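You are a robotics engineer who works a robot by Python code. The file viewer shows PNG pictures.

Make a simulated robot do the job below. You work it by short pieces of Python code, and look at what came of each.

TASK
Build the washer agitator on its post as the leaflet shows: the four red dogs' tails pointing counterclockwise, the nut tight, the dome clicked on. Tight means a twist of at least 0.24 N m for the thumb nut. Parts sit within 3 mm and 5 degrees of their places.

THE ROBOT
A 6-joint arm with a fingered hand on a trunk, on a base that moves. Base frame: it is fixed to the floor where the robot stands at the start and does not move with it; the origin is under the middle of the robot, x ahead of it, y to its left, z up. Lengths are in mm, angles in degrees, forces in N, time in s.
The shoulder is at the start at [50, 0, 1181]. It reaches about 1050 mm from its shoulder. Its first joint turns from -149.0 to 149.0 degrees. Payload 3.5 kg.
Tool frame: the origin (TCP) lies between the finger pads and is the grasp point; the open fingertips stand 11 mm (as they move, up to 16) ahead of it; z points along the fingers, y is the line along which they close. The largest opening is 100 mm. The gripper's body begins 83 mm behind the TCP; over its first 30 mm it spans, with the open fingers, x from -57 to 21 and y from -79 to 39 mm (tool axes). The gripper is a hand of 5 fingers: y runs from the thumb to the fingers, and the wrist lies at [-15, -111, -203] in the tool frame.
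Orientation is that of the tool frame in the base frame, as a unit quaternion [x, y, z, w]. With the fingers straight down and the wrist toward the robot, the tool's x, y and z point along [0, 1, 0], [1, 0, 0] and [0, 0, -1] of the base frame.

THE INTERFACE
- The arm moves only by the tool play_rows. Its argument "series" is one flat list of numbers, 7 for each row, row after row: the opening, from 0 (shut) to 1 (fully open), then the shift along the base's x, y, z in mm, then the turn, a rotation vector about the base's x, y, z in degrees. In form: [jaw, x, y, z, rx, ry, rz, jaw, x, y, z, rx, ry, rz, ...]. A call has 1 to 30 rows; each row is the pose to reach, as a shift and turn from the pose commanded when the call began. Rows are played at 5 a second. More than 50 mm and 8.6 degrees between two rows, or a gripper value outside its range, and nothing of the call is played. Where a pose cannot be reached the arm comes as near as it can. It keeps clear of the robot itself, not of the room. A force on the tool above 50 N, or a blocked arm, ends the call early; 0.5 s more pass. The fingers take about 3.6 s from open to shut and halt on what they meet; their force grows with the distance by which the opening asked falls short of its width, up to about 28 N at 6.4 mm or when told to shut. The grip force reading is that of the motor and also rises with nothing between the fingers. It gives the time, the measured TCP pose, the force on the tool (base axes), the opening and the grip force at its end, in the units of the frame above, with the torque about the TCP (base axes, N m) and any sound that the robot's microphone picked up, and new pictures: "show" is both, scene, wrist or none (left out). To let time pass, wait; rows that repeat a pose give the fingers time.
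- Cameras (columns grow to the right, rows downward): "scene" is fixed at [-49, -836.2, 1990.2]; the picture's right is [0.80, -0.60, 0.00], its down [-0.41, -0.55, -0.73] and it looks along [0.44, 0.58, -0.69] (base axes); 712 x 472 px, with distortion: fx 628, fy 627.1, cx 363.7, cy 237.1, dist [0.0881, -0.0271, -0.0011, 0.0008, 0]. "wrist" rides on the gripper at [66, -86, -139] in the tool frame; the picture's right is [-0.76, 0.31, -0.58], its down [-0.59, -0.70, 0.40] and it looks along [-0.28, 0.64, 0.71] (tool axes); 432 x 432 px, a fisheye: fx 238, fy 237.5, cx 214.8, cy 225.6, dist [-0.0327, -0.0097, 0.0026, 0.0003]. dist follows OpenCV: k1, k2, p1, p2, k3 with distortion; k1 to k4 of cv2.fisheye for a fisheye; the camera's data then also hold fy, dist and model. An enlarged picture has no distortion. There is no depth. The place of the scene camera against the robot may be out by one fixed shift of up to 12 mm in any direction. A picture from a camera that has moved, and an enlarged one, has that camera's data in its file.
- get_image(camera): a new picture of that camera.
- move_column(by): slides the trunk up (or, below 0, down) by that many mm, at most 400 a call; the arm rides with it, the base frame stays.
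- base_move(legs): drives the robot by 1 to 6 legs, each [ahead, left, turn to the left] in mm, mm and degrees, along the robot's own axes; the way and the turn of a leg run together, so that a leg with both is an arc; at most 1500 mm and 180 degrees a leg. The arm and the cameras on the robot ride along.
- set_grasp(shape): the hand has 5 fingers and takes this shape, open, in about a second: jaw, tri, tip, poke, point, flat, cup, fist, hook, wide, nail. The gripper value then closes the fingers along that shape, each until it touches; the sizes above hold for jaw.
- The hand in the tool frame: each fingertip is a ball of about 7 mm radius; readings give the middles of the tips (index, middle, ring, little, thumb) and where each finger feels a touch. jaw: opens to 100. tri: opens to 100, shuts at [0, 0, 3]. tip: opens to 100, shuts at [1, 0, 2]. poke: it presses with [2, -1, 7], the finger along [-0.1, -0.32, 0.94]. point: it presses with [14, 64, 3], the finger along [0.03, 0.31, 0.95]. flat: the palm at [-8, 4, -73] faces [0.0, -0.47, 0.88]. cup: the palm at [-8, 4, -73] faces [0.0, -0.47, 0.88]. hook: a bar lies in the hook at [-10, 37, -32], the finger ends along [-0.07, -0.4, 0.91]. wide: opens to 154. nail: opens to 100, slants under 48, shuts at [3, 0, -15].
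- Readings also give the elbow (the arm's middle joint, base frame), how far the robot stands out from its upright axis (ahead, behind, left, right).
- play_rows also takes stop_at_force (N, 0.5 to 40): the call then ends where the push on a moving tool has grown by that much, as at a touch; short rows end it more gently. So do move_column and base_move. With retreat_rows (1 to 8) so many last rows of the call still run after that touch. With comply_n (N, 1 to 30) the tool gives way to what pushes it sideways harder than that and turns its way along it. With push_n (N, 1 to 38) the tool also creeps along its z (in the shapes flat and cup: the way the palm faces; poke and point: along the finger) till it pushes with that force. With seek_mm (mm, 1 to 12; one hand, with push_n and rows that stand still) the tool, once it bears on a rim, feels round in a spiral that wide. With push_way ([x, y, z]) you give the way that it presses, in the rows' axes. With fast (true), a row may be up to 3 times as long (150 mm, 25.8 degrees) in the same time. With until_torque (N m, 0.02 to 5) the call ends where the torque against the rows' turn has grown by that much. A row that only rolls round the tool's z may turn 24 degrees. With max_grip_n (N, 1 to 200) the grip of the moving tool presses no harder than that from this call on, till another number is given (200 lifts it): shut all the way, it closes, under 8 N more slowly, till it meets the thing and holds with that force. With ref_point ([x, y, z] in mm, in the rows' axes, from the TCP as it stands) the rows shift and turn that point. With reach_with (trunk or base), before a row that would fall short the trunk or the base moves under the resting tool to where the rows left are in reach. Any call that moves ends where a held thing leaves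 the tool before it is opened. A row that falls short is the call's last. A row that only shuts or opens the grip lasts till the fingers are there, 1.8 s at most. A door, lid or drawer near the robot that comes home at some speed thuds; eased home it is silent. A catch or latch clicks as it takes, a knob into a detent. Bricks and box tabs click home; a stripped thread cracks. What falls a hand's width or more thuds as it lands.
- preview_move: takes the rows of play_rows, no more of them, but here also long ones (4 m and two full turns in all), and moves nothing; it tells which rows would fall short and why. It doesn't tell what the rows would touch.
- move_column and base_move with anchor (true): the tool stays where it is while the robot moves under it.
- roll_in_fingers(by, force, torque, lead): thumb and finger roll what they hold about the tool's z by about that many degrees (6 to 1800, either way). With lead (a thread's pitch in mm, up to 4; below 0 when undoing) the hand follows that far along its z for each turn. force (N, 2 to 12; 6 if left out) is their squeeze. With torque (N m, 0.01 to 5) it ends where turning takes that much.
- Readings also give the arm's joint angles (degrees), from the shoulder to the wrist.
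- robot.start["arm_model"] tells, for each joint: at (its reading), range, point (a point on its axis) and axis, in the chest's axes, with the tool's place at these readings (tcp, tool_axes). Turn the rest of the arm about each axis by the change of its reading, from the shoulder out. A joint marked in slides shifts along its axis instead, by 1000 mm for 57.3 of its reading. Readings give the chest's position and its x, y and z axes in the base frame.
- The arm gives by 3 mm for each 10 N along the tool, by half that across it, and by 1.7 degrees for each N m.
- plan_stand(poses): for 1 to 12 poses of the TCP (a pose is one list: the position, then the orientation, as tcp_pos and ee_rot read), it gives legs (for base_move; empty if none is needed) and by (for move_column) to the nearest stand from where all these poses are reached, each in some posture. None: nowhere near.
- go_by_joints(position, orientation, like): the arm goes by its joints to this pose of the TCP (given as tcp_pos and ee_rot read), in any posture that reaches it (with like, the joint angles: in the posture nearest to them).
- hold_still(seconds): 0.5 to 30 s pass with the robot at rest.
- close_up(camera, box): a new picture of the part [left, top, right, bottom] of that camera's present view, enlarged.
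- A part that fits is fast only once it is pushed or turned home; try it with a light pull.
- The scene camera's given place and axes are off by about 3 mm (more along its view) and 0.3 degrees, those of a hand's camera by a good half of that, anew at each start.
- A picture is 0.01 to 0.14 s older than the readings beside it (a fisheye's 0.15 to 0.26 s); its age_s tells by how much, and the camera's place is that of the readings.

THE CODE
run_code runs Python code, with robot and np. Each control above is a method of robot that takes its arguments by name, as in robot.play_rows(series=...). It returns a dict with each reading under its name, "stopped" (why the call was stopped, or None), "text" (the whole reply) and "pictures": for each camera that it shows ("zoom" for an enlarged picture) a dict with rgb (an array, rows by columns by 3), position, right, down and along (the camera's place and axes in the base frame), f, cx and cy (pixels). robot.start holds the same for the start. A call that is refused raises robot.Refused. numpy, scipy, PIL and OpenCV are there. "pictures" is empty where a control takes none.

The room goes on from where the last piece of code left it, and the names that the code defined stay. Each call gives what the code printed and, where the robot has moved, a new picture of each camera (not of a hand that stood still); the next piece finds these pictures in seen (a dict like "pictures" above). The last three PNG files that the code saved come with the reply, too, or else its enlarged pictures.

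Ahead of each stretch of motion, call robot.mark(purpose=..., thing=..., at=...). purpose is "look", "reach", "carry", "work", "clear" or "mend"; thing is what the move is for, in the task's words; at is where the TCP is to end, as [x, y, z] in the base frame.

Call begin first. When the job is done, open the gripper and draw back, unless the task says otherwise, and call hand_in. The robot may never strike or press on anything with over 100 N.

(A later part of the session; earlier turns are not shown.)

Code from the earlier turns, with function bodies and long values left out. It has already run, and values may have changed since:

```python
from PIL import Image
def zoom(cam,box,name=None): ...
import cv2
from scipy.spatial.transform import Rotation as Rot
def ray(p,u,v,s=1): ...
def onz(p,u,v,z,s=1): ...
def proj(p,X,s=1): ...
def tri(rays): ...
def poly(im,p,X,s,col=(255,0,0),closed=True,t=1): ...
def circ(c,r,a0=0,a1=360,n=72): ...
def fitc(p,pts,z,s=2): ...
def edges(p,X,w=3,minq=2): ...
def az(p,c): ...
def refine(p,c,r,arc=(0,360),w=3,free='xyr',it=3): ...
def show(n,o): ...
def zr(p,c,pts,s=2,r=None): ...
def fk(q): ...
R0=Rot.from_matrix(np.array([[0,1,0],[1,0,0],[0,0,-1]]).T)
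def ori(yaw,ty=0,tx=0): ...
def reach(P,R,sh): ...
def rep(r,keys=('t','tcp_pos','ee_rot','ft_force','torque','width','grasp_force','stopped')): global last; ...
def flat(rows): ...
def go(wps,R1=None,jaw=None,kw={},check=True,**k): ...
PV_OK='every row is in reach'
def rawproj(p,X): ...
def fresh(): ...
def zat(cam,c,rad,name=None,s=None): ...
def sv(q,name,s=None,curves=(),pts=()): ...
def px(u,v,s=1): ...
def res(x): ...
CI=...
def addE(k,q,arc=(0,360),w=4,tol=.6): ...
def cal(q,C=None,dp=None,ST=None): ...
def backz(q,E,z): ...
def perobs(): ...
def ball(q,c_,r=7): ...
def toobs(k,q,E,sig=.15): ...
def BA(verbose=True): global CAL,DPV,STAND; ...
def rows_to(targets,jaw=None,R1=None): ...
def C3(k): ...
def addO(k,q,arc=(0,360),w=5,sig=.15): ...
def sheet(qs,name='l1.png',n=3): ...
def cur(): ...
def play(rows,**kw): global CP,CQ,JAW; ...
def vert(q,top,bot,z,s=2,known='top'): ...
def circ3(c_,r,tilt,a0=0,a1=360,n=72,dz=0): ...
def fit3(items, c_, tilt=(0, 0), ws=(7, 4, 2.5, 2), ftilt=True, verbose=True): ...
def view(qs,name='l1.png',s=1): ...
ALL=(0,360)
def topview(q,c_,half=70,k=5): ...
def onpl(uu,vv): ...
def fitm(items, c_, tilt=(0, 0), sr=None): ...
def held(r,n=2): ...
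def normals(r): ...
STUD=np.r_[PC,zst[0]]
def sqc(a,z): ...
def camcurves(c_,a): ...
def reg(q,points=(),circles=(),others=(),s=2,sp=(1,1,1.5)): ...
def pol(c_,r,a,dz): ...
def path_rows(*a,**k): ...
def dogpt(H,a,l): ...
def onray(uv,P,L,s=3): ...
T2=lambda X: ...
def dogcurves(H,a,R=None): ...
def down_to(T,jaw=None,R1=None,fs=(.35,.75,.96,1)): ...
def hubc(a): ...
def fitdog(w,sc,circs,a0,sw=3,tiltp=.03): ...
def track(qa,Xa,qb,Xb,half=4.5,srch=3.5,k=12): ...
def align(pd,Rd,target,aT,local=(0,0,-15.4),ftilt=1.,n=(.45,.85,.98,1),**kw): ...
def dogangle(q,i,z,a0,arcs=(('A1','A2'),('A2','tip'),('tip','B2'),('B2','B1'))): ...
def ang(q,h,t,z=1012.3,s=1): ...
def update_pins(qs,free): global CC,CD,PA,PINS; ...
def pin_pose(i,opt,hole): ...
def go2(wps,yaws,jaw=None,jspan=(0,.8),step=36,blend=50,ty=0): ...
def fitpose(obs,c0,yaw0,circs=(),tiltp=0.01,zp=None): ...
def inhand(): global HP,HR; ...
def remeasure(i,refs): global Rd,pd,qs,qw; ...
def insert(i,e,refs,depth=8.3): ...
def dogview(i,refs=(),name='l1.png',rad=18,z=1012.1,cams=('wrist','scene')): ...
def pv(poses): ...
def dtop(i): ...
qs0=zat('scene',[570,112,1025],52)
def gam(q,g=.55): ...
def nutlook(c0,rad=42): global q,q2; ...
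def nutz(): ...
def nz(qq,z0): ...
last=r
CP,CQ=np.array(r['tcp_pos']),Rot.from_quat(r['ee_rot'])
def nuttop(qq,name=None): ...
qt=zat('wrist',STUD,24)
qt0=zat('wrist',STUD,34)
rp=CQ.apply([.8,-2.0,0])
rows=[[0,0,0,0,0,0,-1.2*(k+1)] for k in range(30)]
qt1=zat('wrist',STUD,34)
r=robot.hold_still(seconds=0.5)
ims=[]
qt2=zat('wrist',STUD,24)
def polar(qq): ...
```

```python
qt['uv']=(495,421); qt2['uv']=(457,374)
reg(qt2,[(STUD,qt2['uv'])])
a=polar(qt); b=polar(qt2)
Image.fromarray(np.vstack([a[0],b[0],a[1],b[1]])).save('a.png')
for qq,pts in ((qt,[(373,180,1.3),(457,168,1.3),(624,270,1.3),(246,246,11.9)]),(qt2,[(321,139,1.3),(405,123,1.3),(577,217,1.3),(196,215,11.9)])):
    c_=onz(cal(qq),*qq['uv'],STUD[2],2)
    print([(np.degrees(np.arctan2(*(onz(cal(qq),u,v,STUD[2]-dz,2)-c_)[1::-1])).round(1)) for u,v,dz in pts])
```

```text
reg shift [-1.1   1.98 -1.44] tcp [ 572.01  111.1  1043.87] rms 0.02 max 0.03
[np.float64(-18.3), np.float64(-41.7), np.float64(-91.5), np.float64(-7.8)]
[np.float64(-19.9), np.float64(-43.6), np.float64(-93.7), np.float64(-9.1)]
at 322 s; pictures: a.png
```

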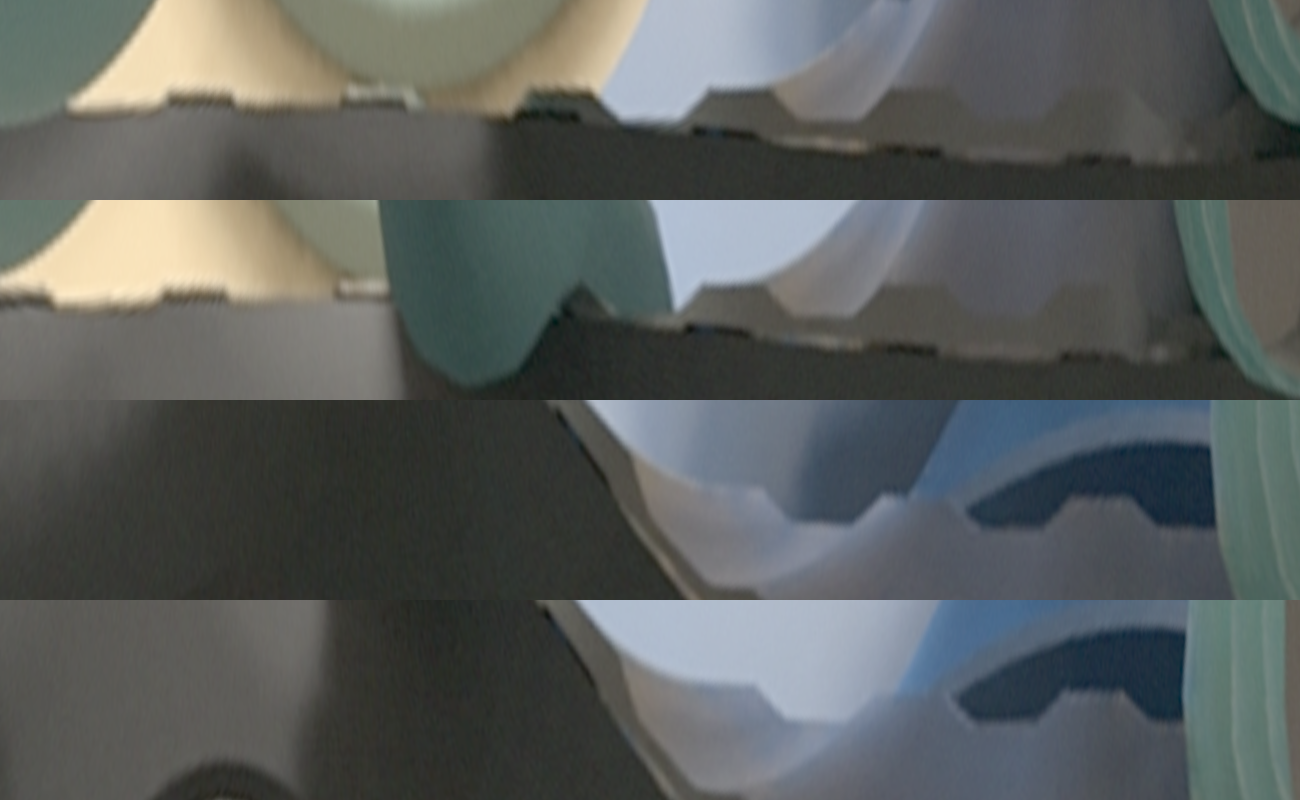

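```python
robot.mark(purpose='clear',thing='thumb nut',at=[float(CP[0]),float(CP[1]),1080])
r=play([[.42,0,0,0,0,0,0]])
assert r['width']>36
D=C3('dome_k'); o=ori(-32).apply([-.6,0,0]); T=D-o
robot.mark(purpose='reach',thing='dome',at=[float(T[0]),float(T[1]),949.5])
r=go2([[CP[0],CP[1],1092],[T[0]-12,T[1]+20,1030],[T[0],T[1],1000],[T[0],T[1],980]],[-75,-34,-32,-32],step=40,blend=25)
r=robot.set_grasp(shape='tri'); JAW=1.0; rep(r)
fresh()
qd=zat('wrist',D-[0,0,25],75); cv=[circ(D,11.9),circ(D-[0,0,16],41.8),circ(np.r_[D[:2],871.3],47.5)]; sv(cal(qd),'a.png',2,cv)
qs1=zat('scene',[570,112,1015],58); sv(cal(gam(qs1,.8)),'b.png',2,[circ(STUD-[0,0,.5],4.3),circ(STUD-[0,0,20.4],8.8)])
```

```text
t: 324.1; tcp_pos: [573.0, 110.3, 1044.8]; ee_rot: [0.993, 0.119, -0.001, 0.001]; ft_force: [-0.2, -1.2, 0.5]; mean force: [1.16, 0.57, -0.23]; torque: [0.0, -0.01, 0.01]; width: 42.9; grasp_force: 0.0; fingertips: [[0.1, 28.4, 3.8], [-7.5, -14.0, -36.3], [-23.7, -18.1, -43.6], [-33.4, -17.0, -54.0], [1.4, -29.6, 3.2]]
t: 327.1; tcp_pos: [751.7, -200.1, 978.7]; ee_rot: [0.877, 0.481, -0.003, -0.002]; ft_force: [0.6, -0.5, 0.7]; torque: [0.0, 0.0, 0.0]; width: 43.8; grasp_force: 0.1; fingertips: [[0.1, 28.4, 3.8], [-8.0, -11.8, -32.6], [-23.9, -16.5, -40.9], [-33.2, -15.4, -48.3], [1.4, -29.6, 3.2]]
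t: 328.0; tcp_pos: [751.7, -200.0, 978.6]; ee_rot: [0.877, 0.481, -0.003, -0.002]; ft_force: [-0.1, -0.1, 0.6]; torque: [0.03, -0.04, 0.01]; width: 98.7; grasp_force: 0.0; fingertips: [[8.9, 55.5, 0.1], [-9.7, 52.8, 4.7], [-23.9, -16.5, -40.9], [-33.2, -15.4, -48.3], [0.3, -57.6, 2.9]]
at 328 s; pictures: scene, wrist, a.png, b.png
```

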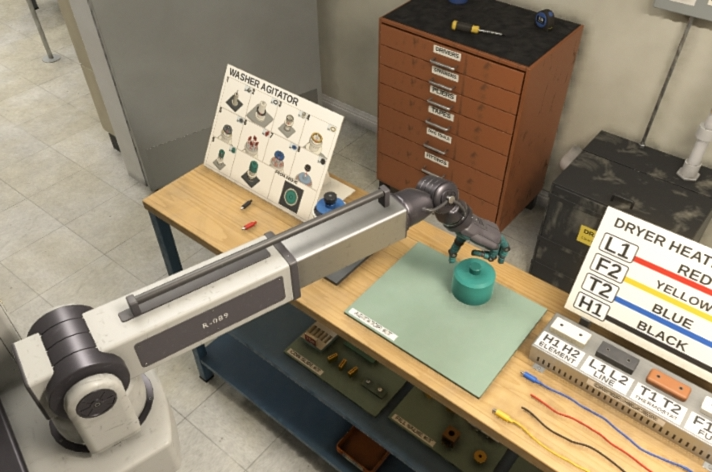

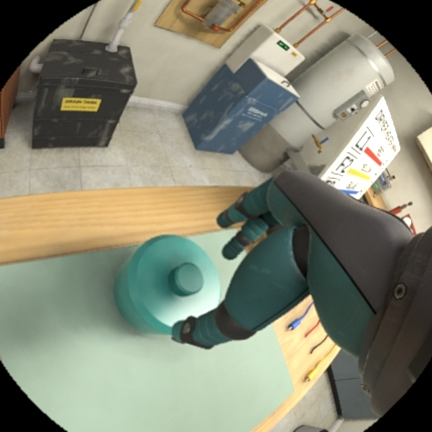

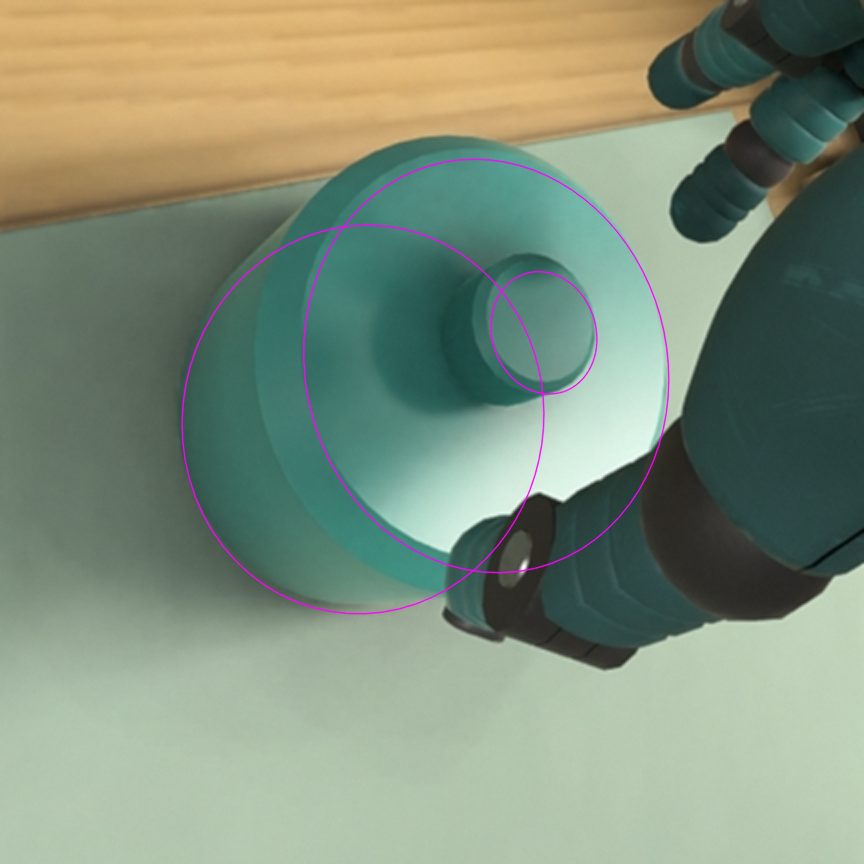

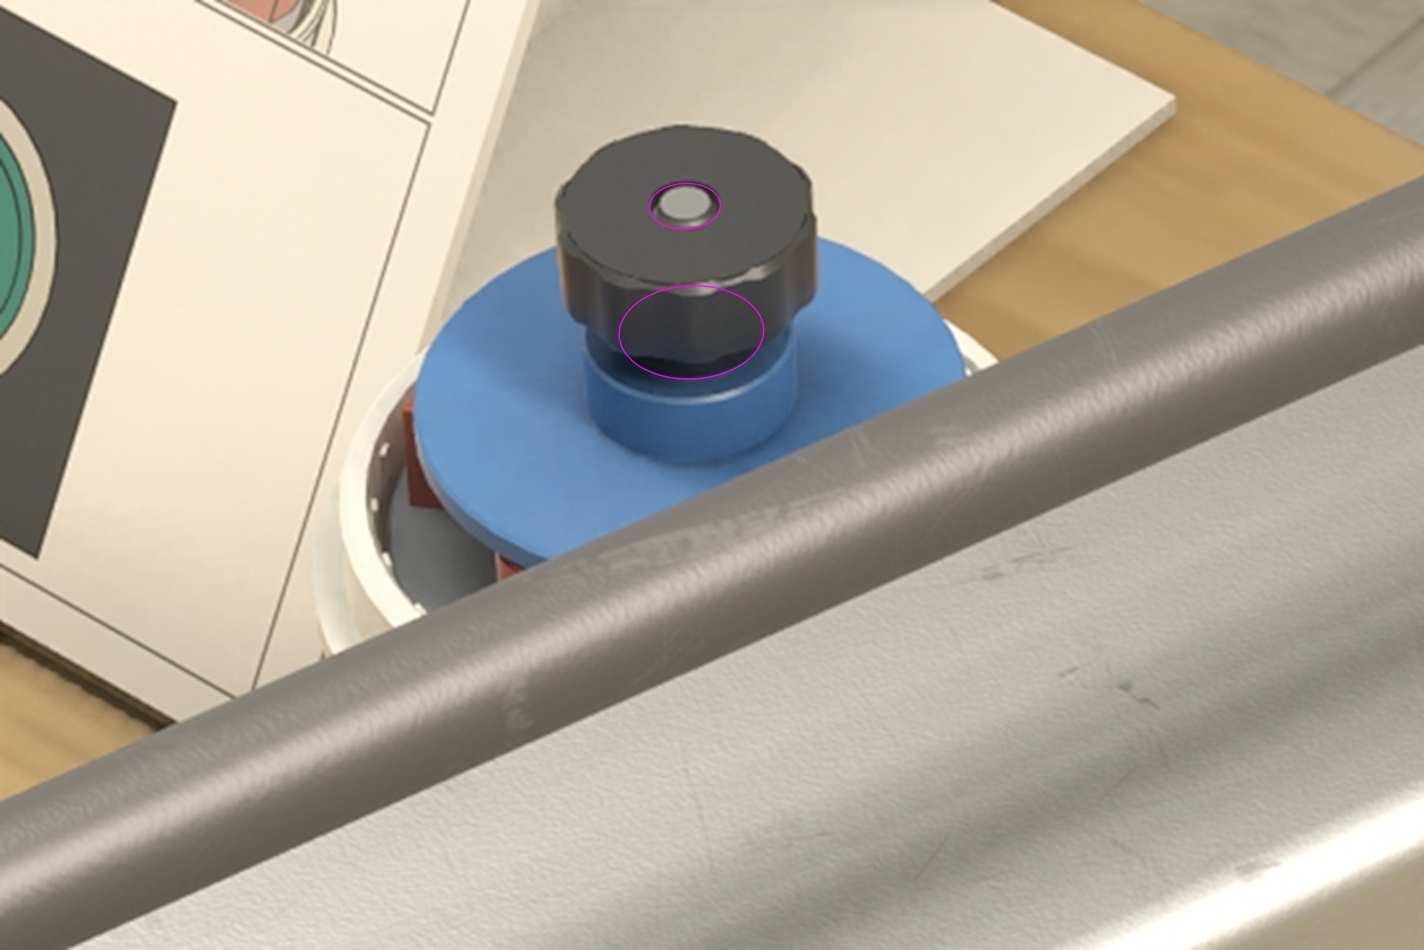

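```python
tc0=cal(qd)['position']-Rot.from_quat(last['ee_rot']).apply([66,-86,-139]); print('cam tcp',tc0,'CP',CP)
tc=reg(qd,[(D,(540,320))],[(D-[0,0,16],41.8,[(470,148),(400,168),(345,222),(312,290),(304,350),(320,445),(365,510),(420,548),(664,370),(657,430)]),(np.r_[D[:2],871.3],47.5,[(181,410),(190,345),(300,600),(350,607)])])
print(CQ.inv().apply(D-tc))
sv(cal(qd),'a.png',2,cv)
qd2=zat('scene',D-[0,0,20],75); sv(cal(qd2),'b.png',2,cv+[circ(CP+CQ.apply(t),7) for t in np.array(last['fingertips'])[[0,1,4]]])
```

```text
cam tcp [ 752.66 -199.85  980.15] CP [ 752.06 -199.52  979.67]
reg shift [-1.47 -0.53 -0.06] tcp [ 752.41 -200.24  980.26] rms 0.57 max 1.08
[ 0.07 -0.64 26.5 ]
at 328 s; pictures: a.png, b.png
```

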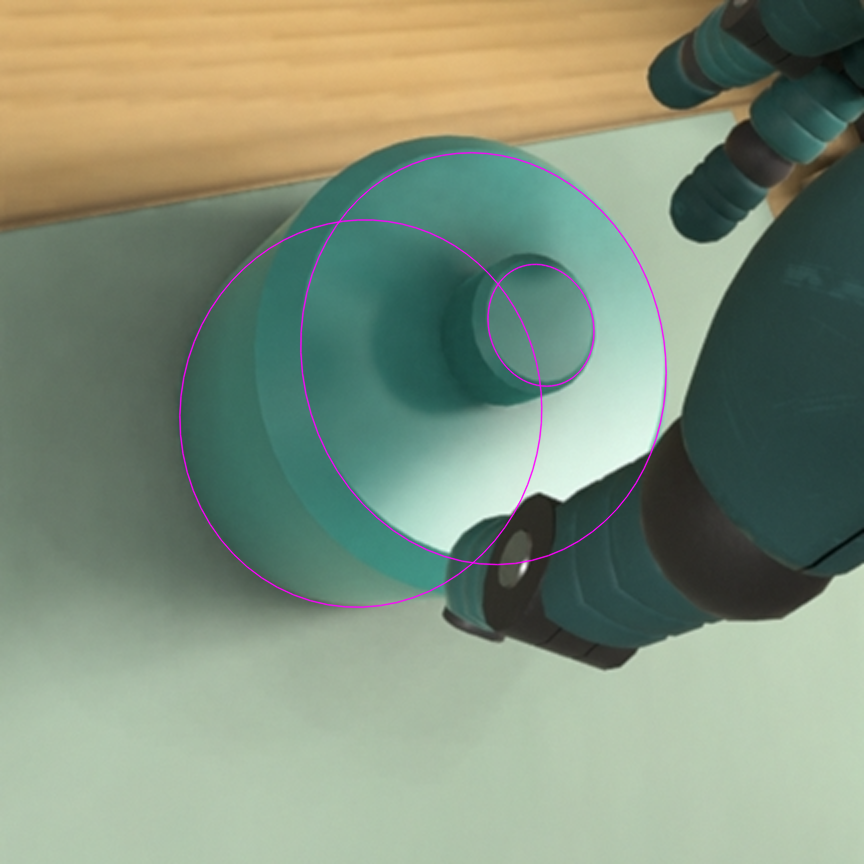

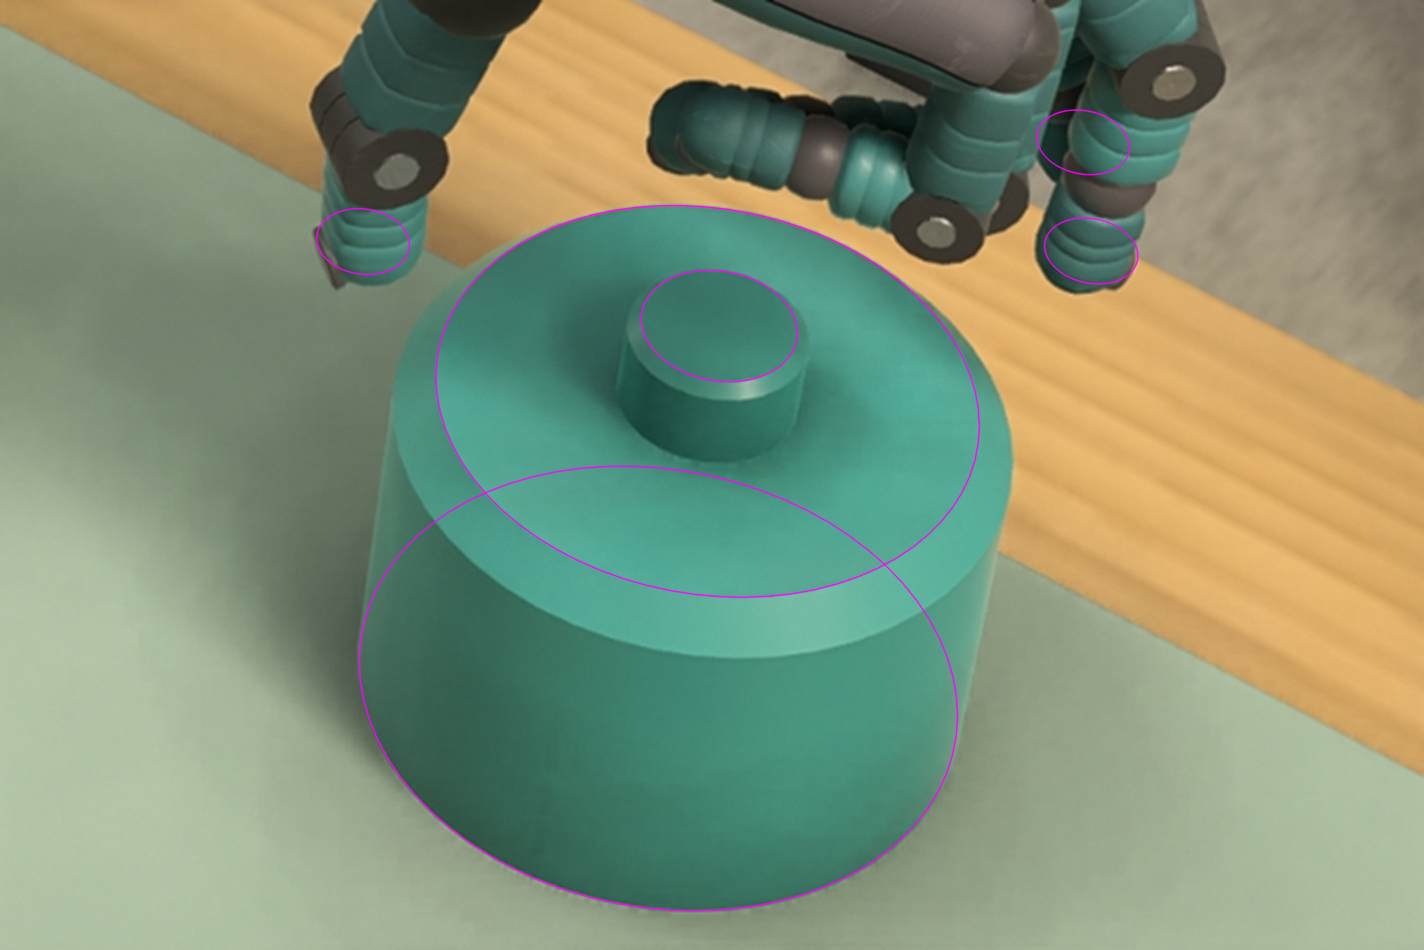

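```python
d=CQ.apply([.8,0,0]); d[2]=949.3-CP[2]
rv=list(np.degrees((ori(-32)*CQ.inv()).as_rotvec()))
n=10
rows=[[1-(1-.34)*(k+1)/n,d[0]*(k+1)/n,d[1]*(k+1)/n,(d[2]+4)*(k+1)/n]+rv for k in range(n)]
rows+=[[.34,d[0],d[1],d[2]+1.5]+rv,[.34,d[0],d[1],d[2]]+rv,[.1,d[0],d[1],d[2]]+rv]
r=play(rows,max_grip_n=14)
fresh(); q=zat('wrist',D-[0,0,25],75); q2=zat('scene',D-[0,0,20],75)
sv(cal(q),'a.png',2,cv); sv(cal(q2),'b.png',2,cv)
```

```text
t: 332.1; tcp_pos: [751.6, -199.5, 949.2]; ee_rot: [0.877, 0.481, -0.003, -0.002]; ft_force: [0.6, -0.1, -0.6]; torque: [-0.02, -0.02, 0.05]; width: 21.9; grasp_force: 11.1; fingertips: [[8.6, 16.8, 4.4], [-9.2, 15.8, 2.8], [-23.0, -17.8, -47.3], [-32.1, -16.9, -56.2], [0.2, -19.9, 2.1]]; touch: [[6.3, 12.1, 3.8], [-7.7, 11.9, 2.8], -, -, [0.0, -13.8, 1.0]]
at 332 s; pictures: scene, wrist, a.png, b.png
```

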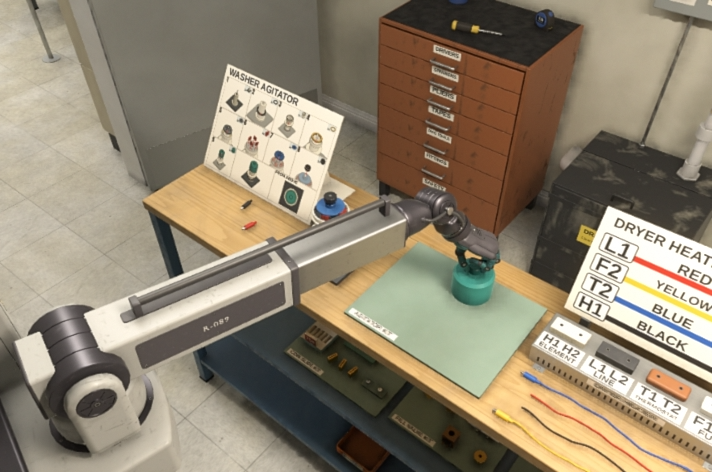

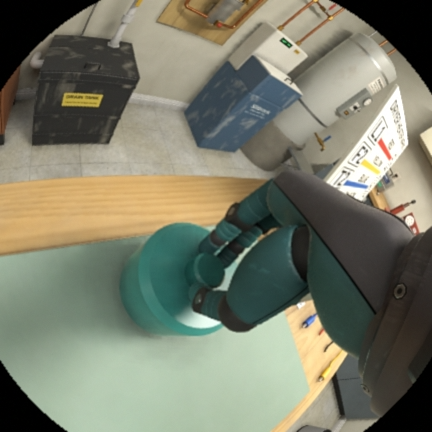

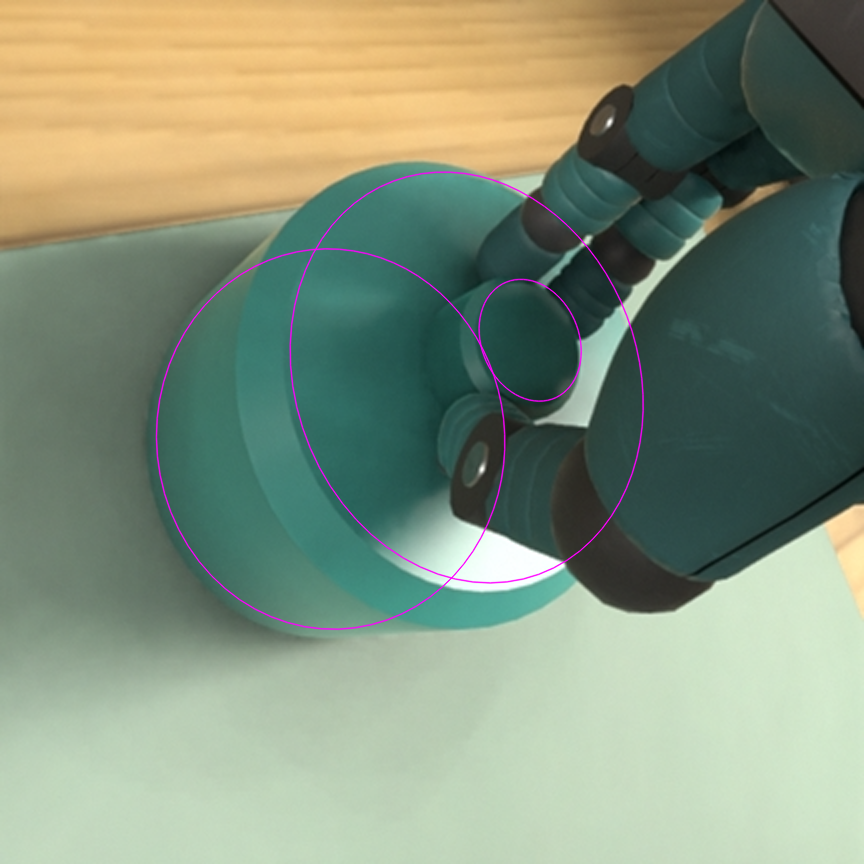

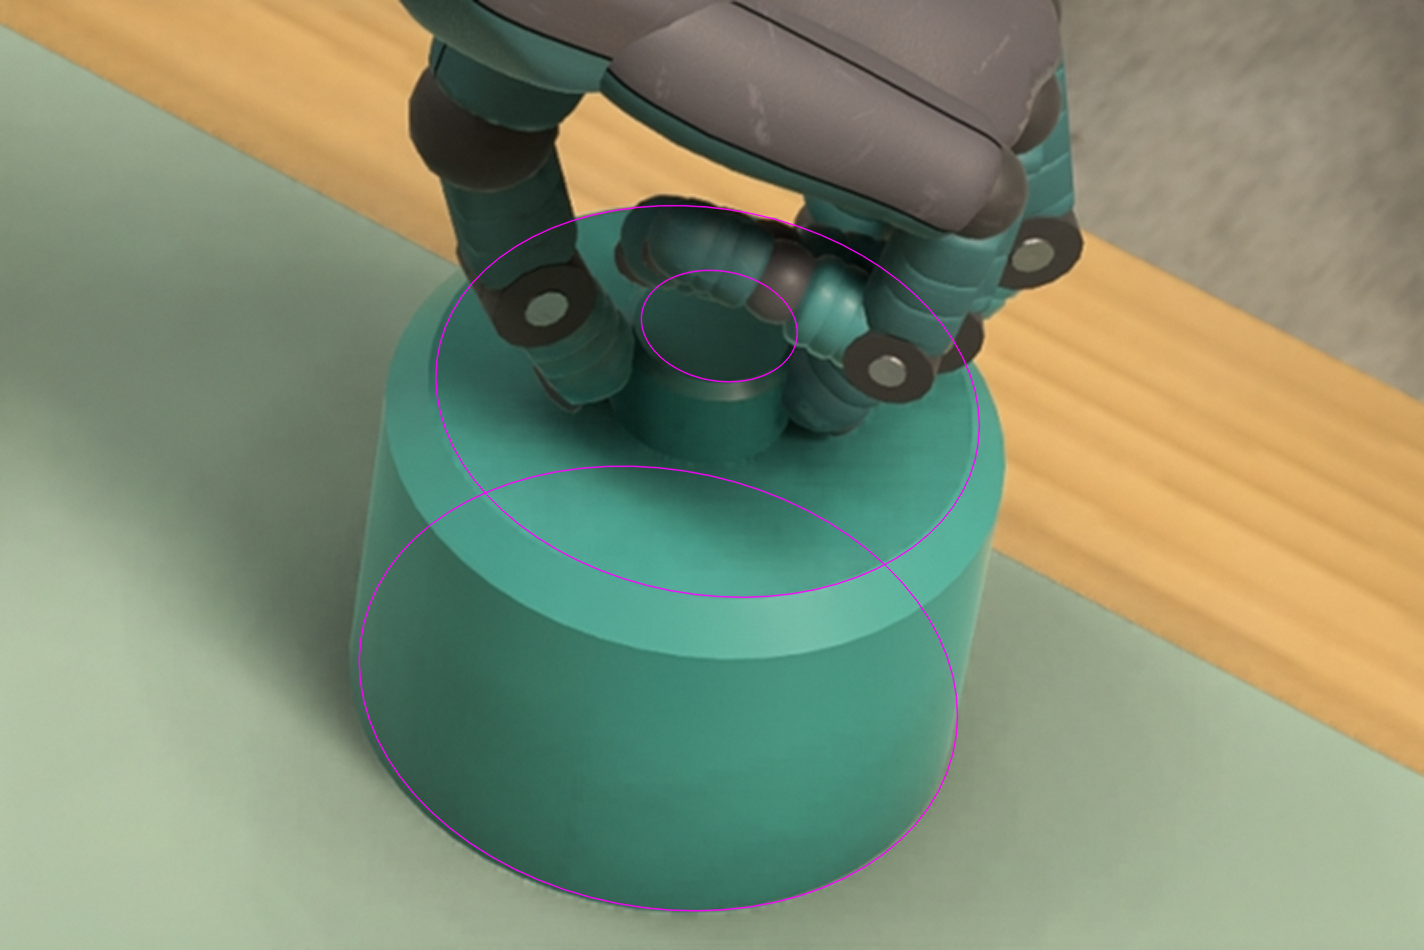

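```python
AC=np.array([569.7,112.1,1002.2])
o=ori(-32).apply([-.5,-.6,0]); T=np.r_[AC[:2]-o[:2]+[0,-.8],1100]
robot.mark(purpose='carry',thing='dome',at=[float(T[0]),float(T[1]),1072])
rows=[[JAW,0,0,4,0,0,0],[JAW,0,0,14,0,0,0]]
P0=CP.copy(); CP=CP+[0,0,14]
rr=np.array(path_rows([[P0[0]-5,P0[1]+5,1060],[T[0]+55,T[1]-105,1160],[T[0],T[1],1165],T+[0,0,4]],ori(-32),None,step=32,blend=40)); CP=P0
rr[:,3]+=14; rows+=rr.tolist(); e=rr[-1].copy(); e[3]-=3; rows.append(e.tolist()); e[3]-=1; rows.append(e.tolist())
X=np.array(rows)[:,1:4]+CP; print(np.c_[np.linalg.norm(X[:,:2]-AC[:2],axis=1),X[:,2]-78].round())
assert all((X[:,2]-78>1062)|(np.linalg.norm(X[:,:2]-AC[:2],axis=1)<6)|(np.linalg.norm(X[:,:2]-AC[:2],axis=1)>125))
t=robot.preview_move(series=flat(rows))['text']; assert PV_OK in t,t
r=play(rows)
def domelook(K):
    global q,q2
    fresh(); q=zat('wrist',np.r_[AC[:2],K[2]-50],85); q2=zat('scene',np.r_[AC[:2],K[2]-60],82)
    cv=[circ(K,11.9),circ(K-[0,0,16],41.8),circ(K-[0,0,82.5],47.5),circ(AC,44),circ(AC-[0,0,11.2],47.75)]
    sv(cal(gam(q,.8)),'a.png',2,cv); sv(cal(gam(q2,.8)),'b.png',2,cv)
domelook(np.r_[AC[:2],CP[2]+3.5])
```

```text
[[ 361.  875.]
 [ 361.  885.]
 [ 360.  898.]
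 [ 358.  923.]
 [ 355.  954.]
 [ 341.  982.]
 [ 315.  999.]
 [ 286. 1011.]
 [ 257. 1023.]
 [ 228. 1036.]
 [ 199. 1048.]
 [ 170. 1060.]
 [ 141. 1072.]
 [ 111. 1080.]
 [  79. 1084.]
 [  48. 1085.]
 [  17. 1082.]
 [   1. 1057.]
 [   1. 1036.]
 [   1. 1027.]
 [   1. 1026.]
 [   1. 1023.]
 [   1. 1022.]]
t: 337.1; tcp_pos: [569.7, 112.7, 1100.6]; ee_rot: [0.875, 0.483, -0.002, 0.001]; ft_force: [0.1, 0.1, -0.4]; torque: [-0.03, -0.01, -0.04]; width: 20.1; grasp_force: 14.3; fingertips: [[8.6, 16.8, 4.4], [-9.0, 15.0, 3.6], [-23.1, -19.1, -55.2], [-31.3, -17.2, -62.4], [-0.9, -18.7, 2.0]]; touch: [[6.1, 11.3, 3.9], [-6.9, 10.8, 4.0], -, -, [0.2, -14.1, 3.3]]
at 337 s; pictures: scene, wrist, a.png, b.png
```

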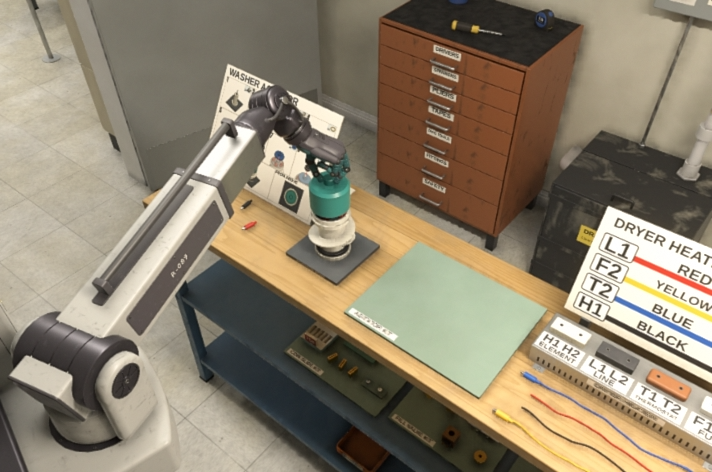

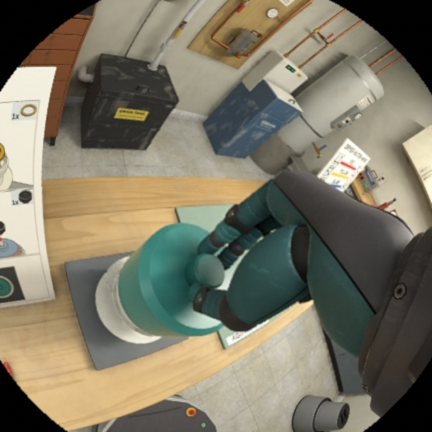

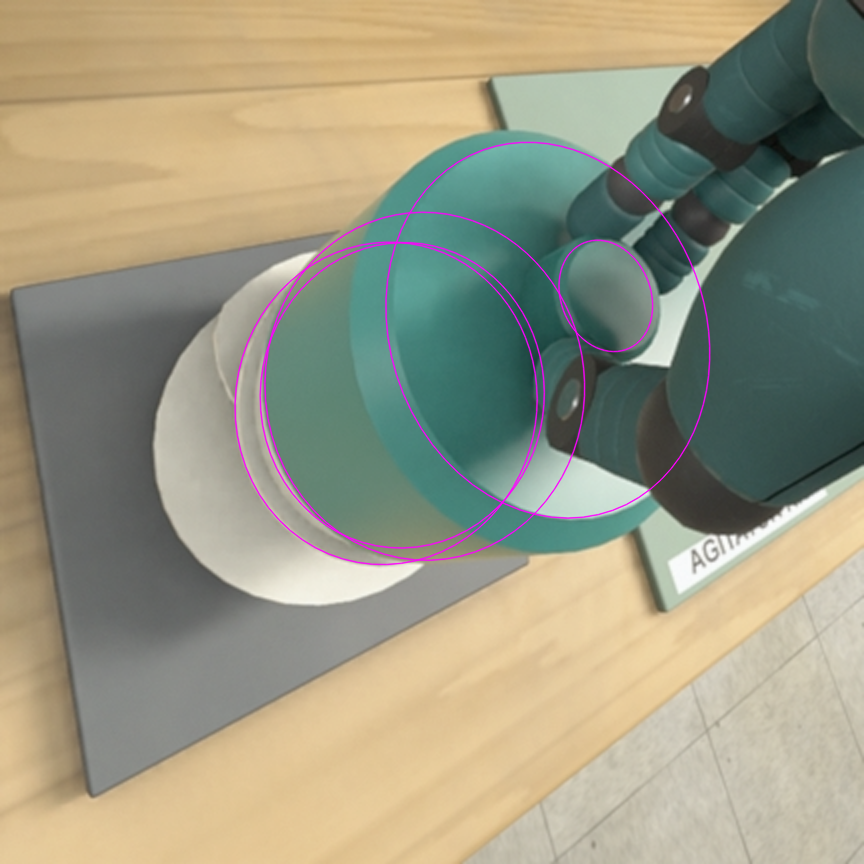

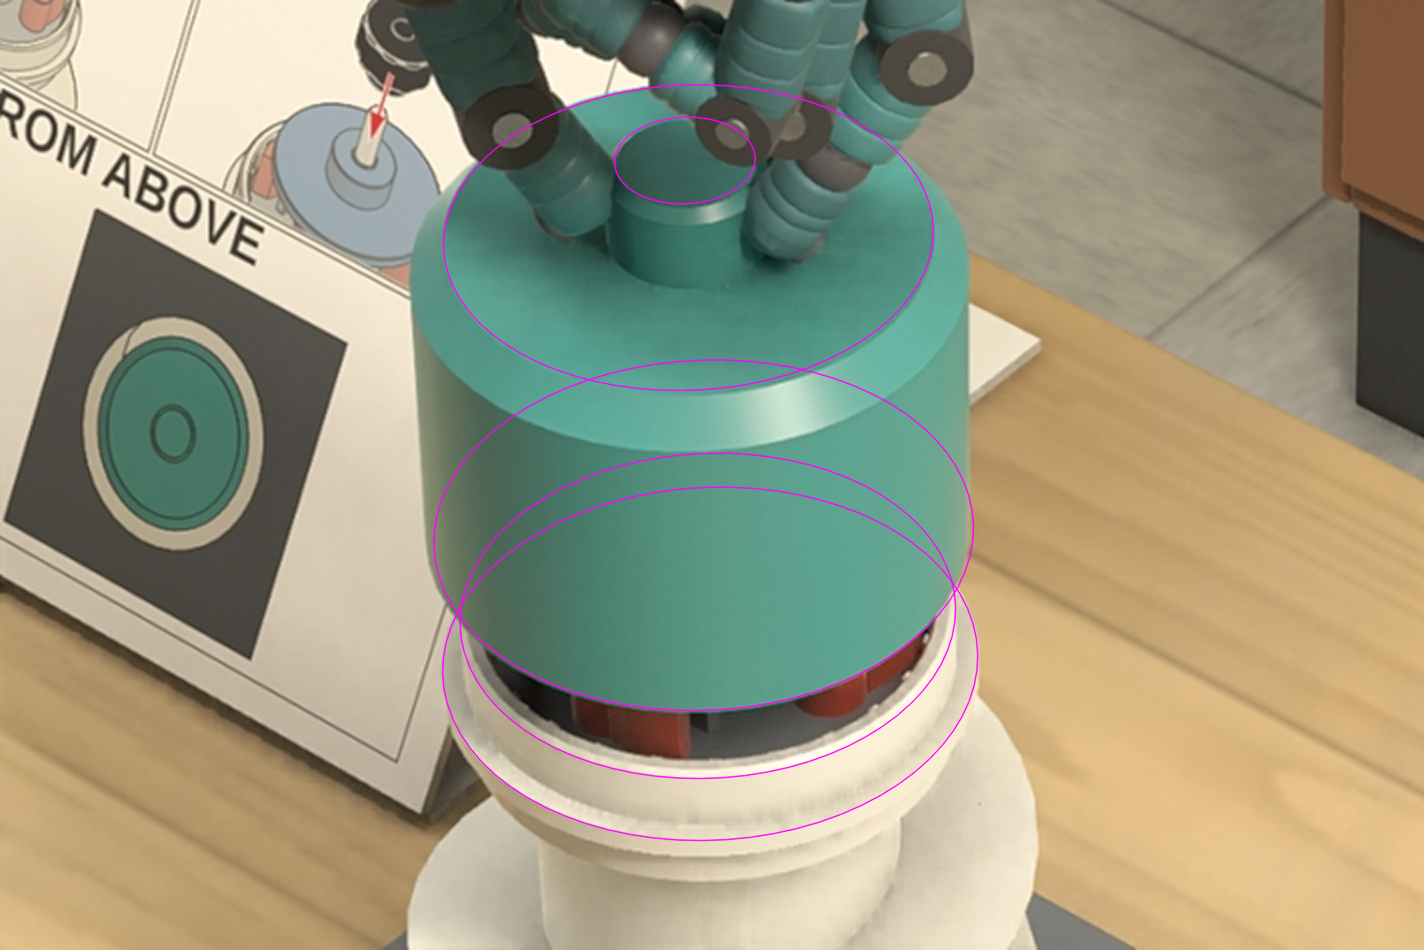

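```python
qa=zat('scene',np.r_[AC[:2],1005],52); sv(cal(qa),'b.png',2)
qw_=zat('wrist',np.r_[AC[:2]+[-5,14],1015],50); sv(cal(qw_),'a.png',2)
print({k:v for k,v in CI.items() if v[0] in('aug','auger')}, list(CI))
```

```text
{'a_rim': ['aug', 978.4, 44.0]} ['ring_o', 'ring_i', 'yel_o', 'yel_i', 'blue_o', 'blue_h', 'dogA', 'dogB', 'dogC', 'nut', 'dome_t', 'dome_k', 'cam_o', 'dogB2', 'dogC2', 'p_fl', 'p_sh', 'p_top', 'p_stud', 'a_rim', 'dogD']
at 337 s; pictures: b.png, a.png
```

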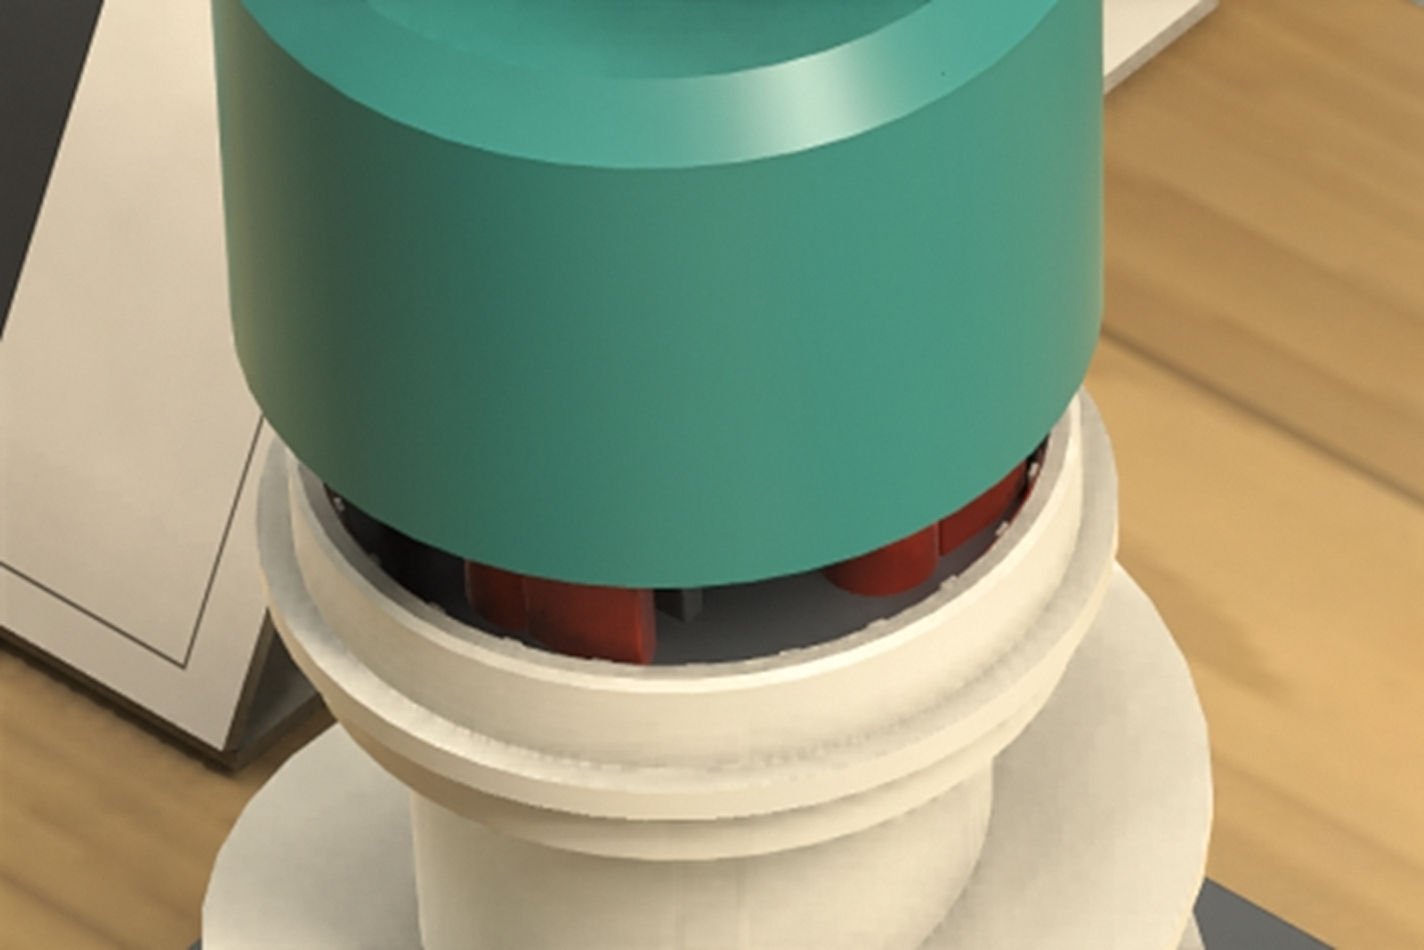

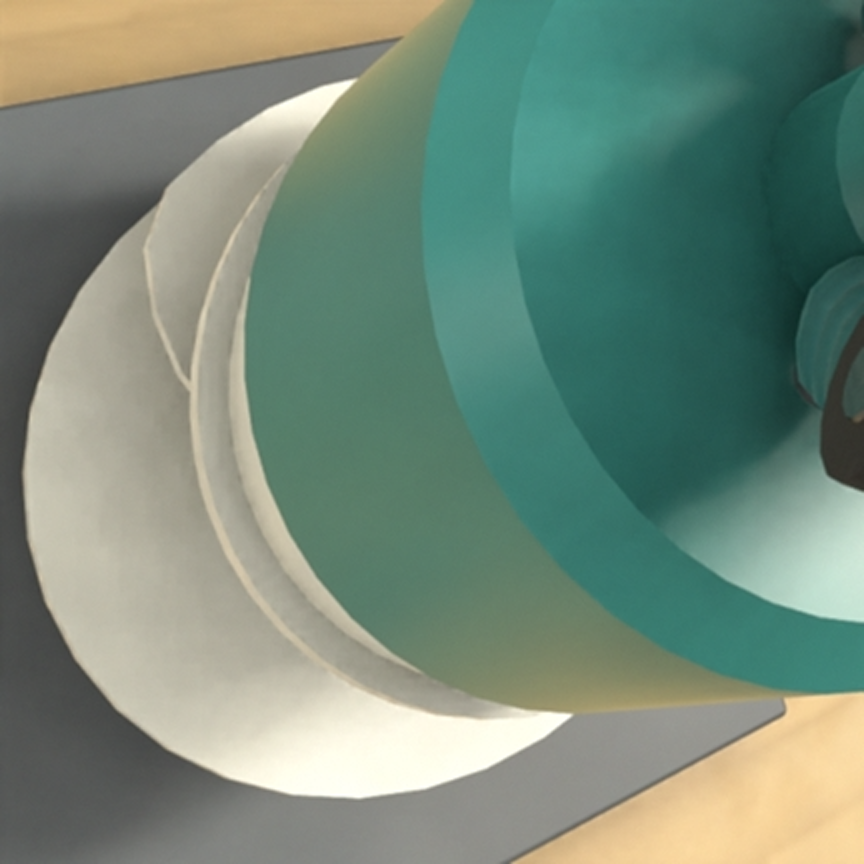

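```python
fl,rf,m,E=refine(cal(qa),np.r_[AC[:2],991],47.75,(-95,95),2.5,'xyr'); print('flange top',fl,rf,m)
fb,rb,m,E=refine(cal(qa),np.r_[AC[:2],987.5],47.75,(-80,80),2.5,'zr'); print('flange bottom',fb,rb,m)
rc,rr_,m,E=refine(cal(qs0),AC,40,(-95,95),2,'xyr'); print('rim in',rc,rr_,m)
pts=[(272,177),(236,225),(208,285),(193,350),(190,420),(199,485),(225,553),(270,619),(330,671),(400,706),(460,717)]
tc=reg(qw_,[],[(np.r_[fl[:2],fb[2]],rb,pts)],others=[q])
K0=np.r_[AC[:2],CP[2]+3.5]
K,tl=fit3([(qa,47.6,-82.5,(-88,88)),(q2,41.8,-16,(-100,100)),(q2,47.6,-24,(-60,60)),(qw_,47.6,-82.5,(-60,60)),(q,41.8,-16,(-60,60))],K0,ws=(4,3,2,2))
from numpy import radians as rd
bot=K+Rot.from_rotvec(rd([tl[0],tl[1],0])).apply([0,0,-82.5]); print('bottom',bot)
view([qa],'b.png',2); qw_['cv'].append(circ(np.r_[fl[:2],fb[2]],rb)); view([qw_,q],'a.png',2)
```

```text
flange top [569.64 112.16 991.  ] 47.854024822879154 0.04990959694320907
flange bottom [569.7  112.1  986.94] 47.82290122082703 0.06014978290914996
rim in [ 570.31  113.07 1002.2 ] 40.64852989961965 0.05775323454154346
reg shift [ 0.45  0.95 -1.43] tcp [ 569.53  112.04 1100.24] rms 0.08 max 0.12
c [ 569.82  111.94 1103.04] tilt [1.28 0.09] dr [ 0.35  0.12 -0.62  0.15 -0.1 ] med 0.07
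bottom [ 569.69  113.78 1020.56]
at 337 s; pictures: b.png, a.png
```

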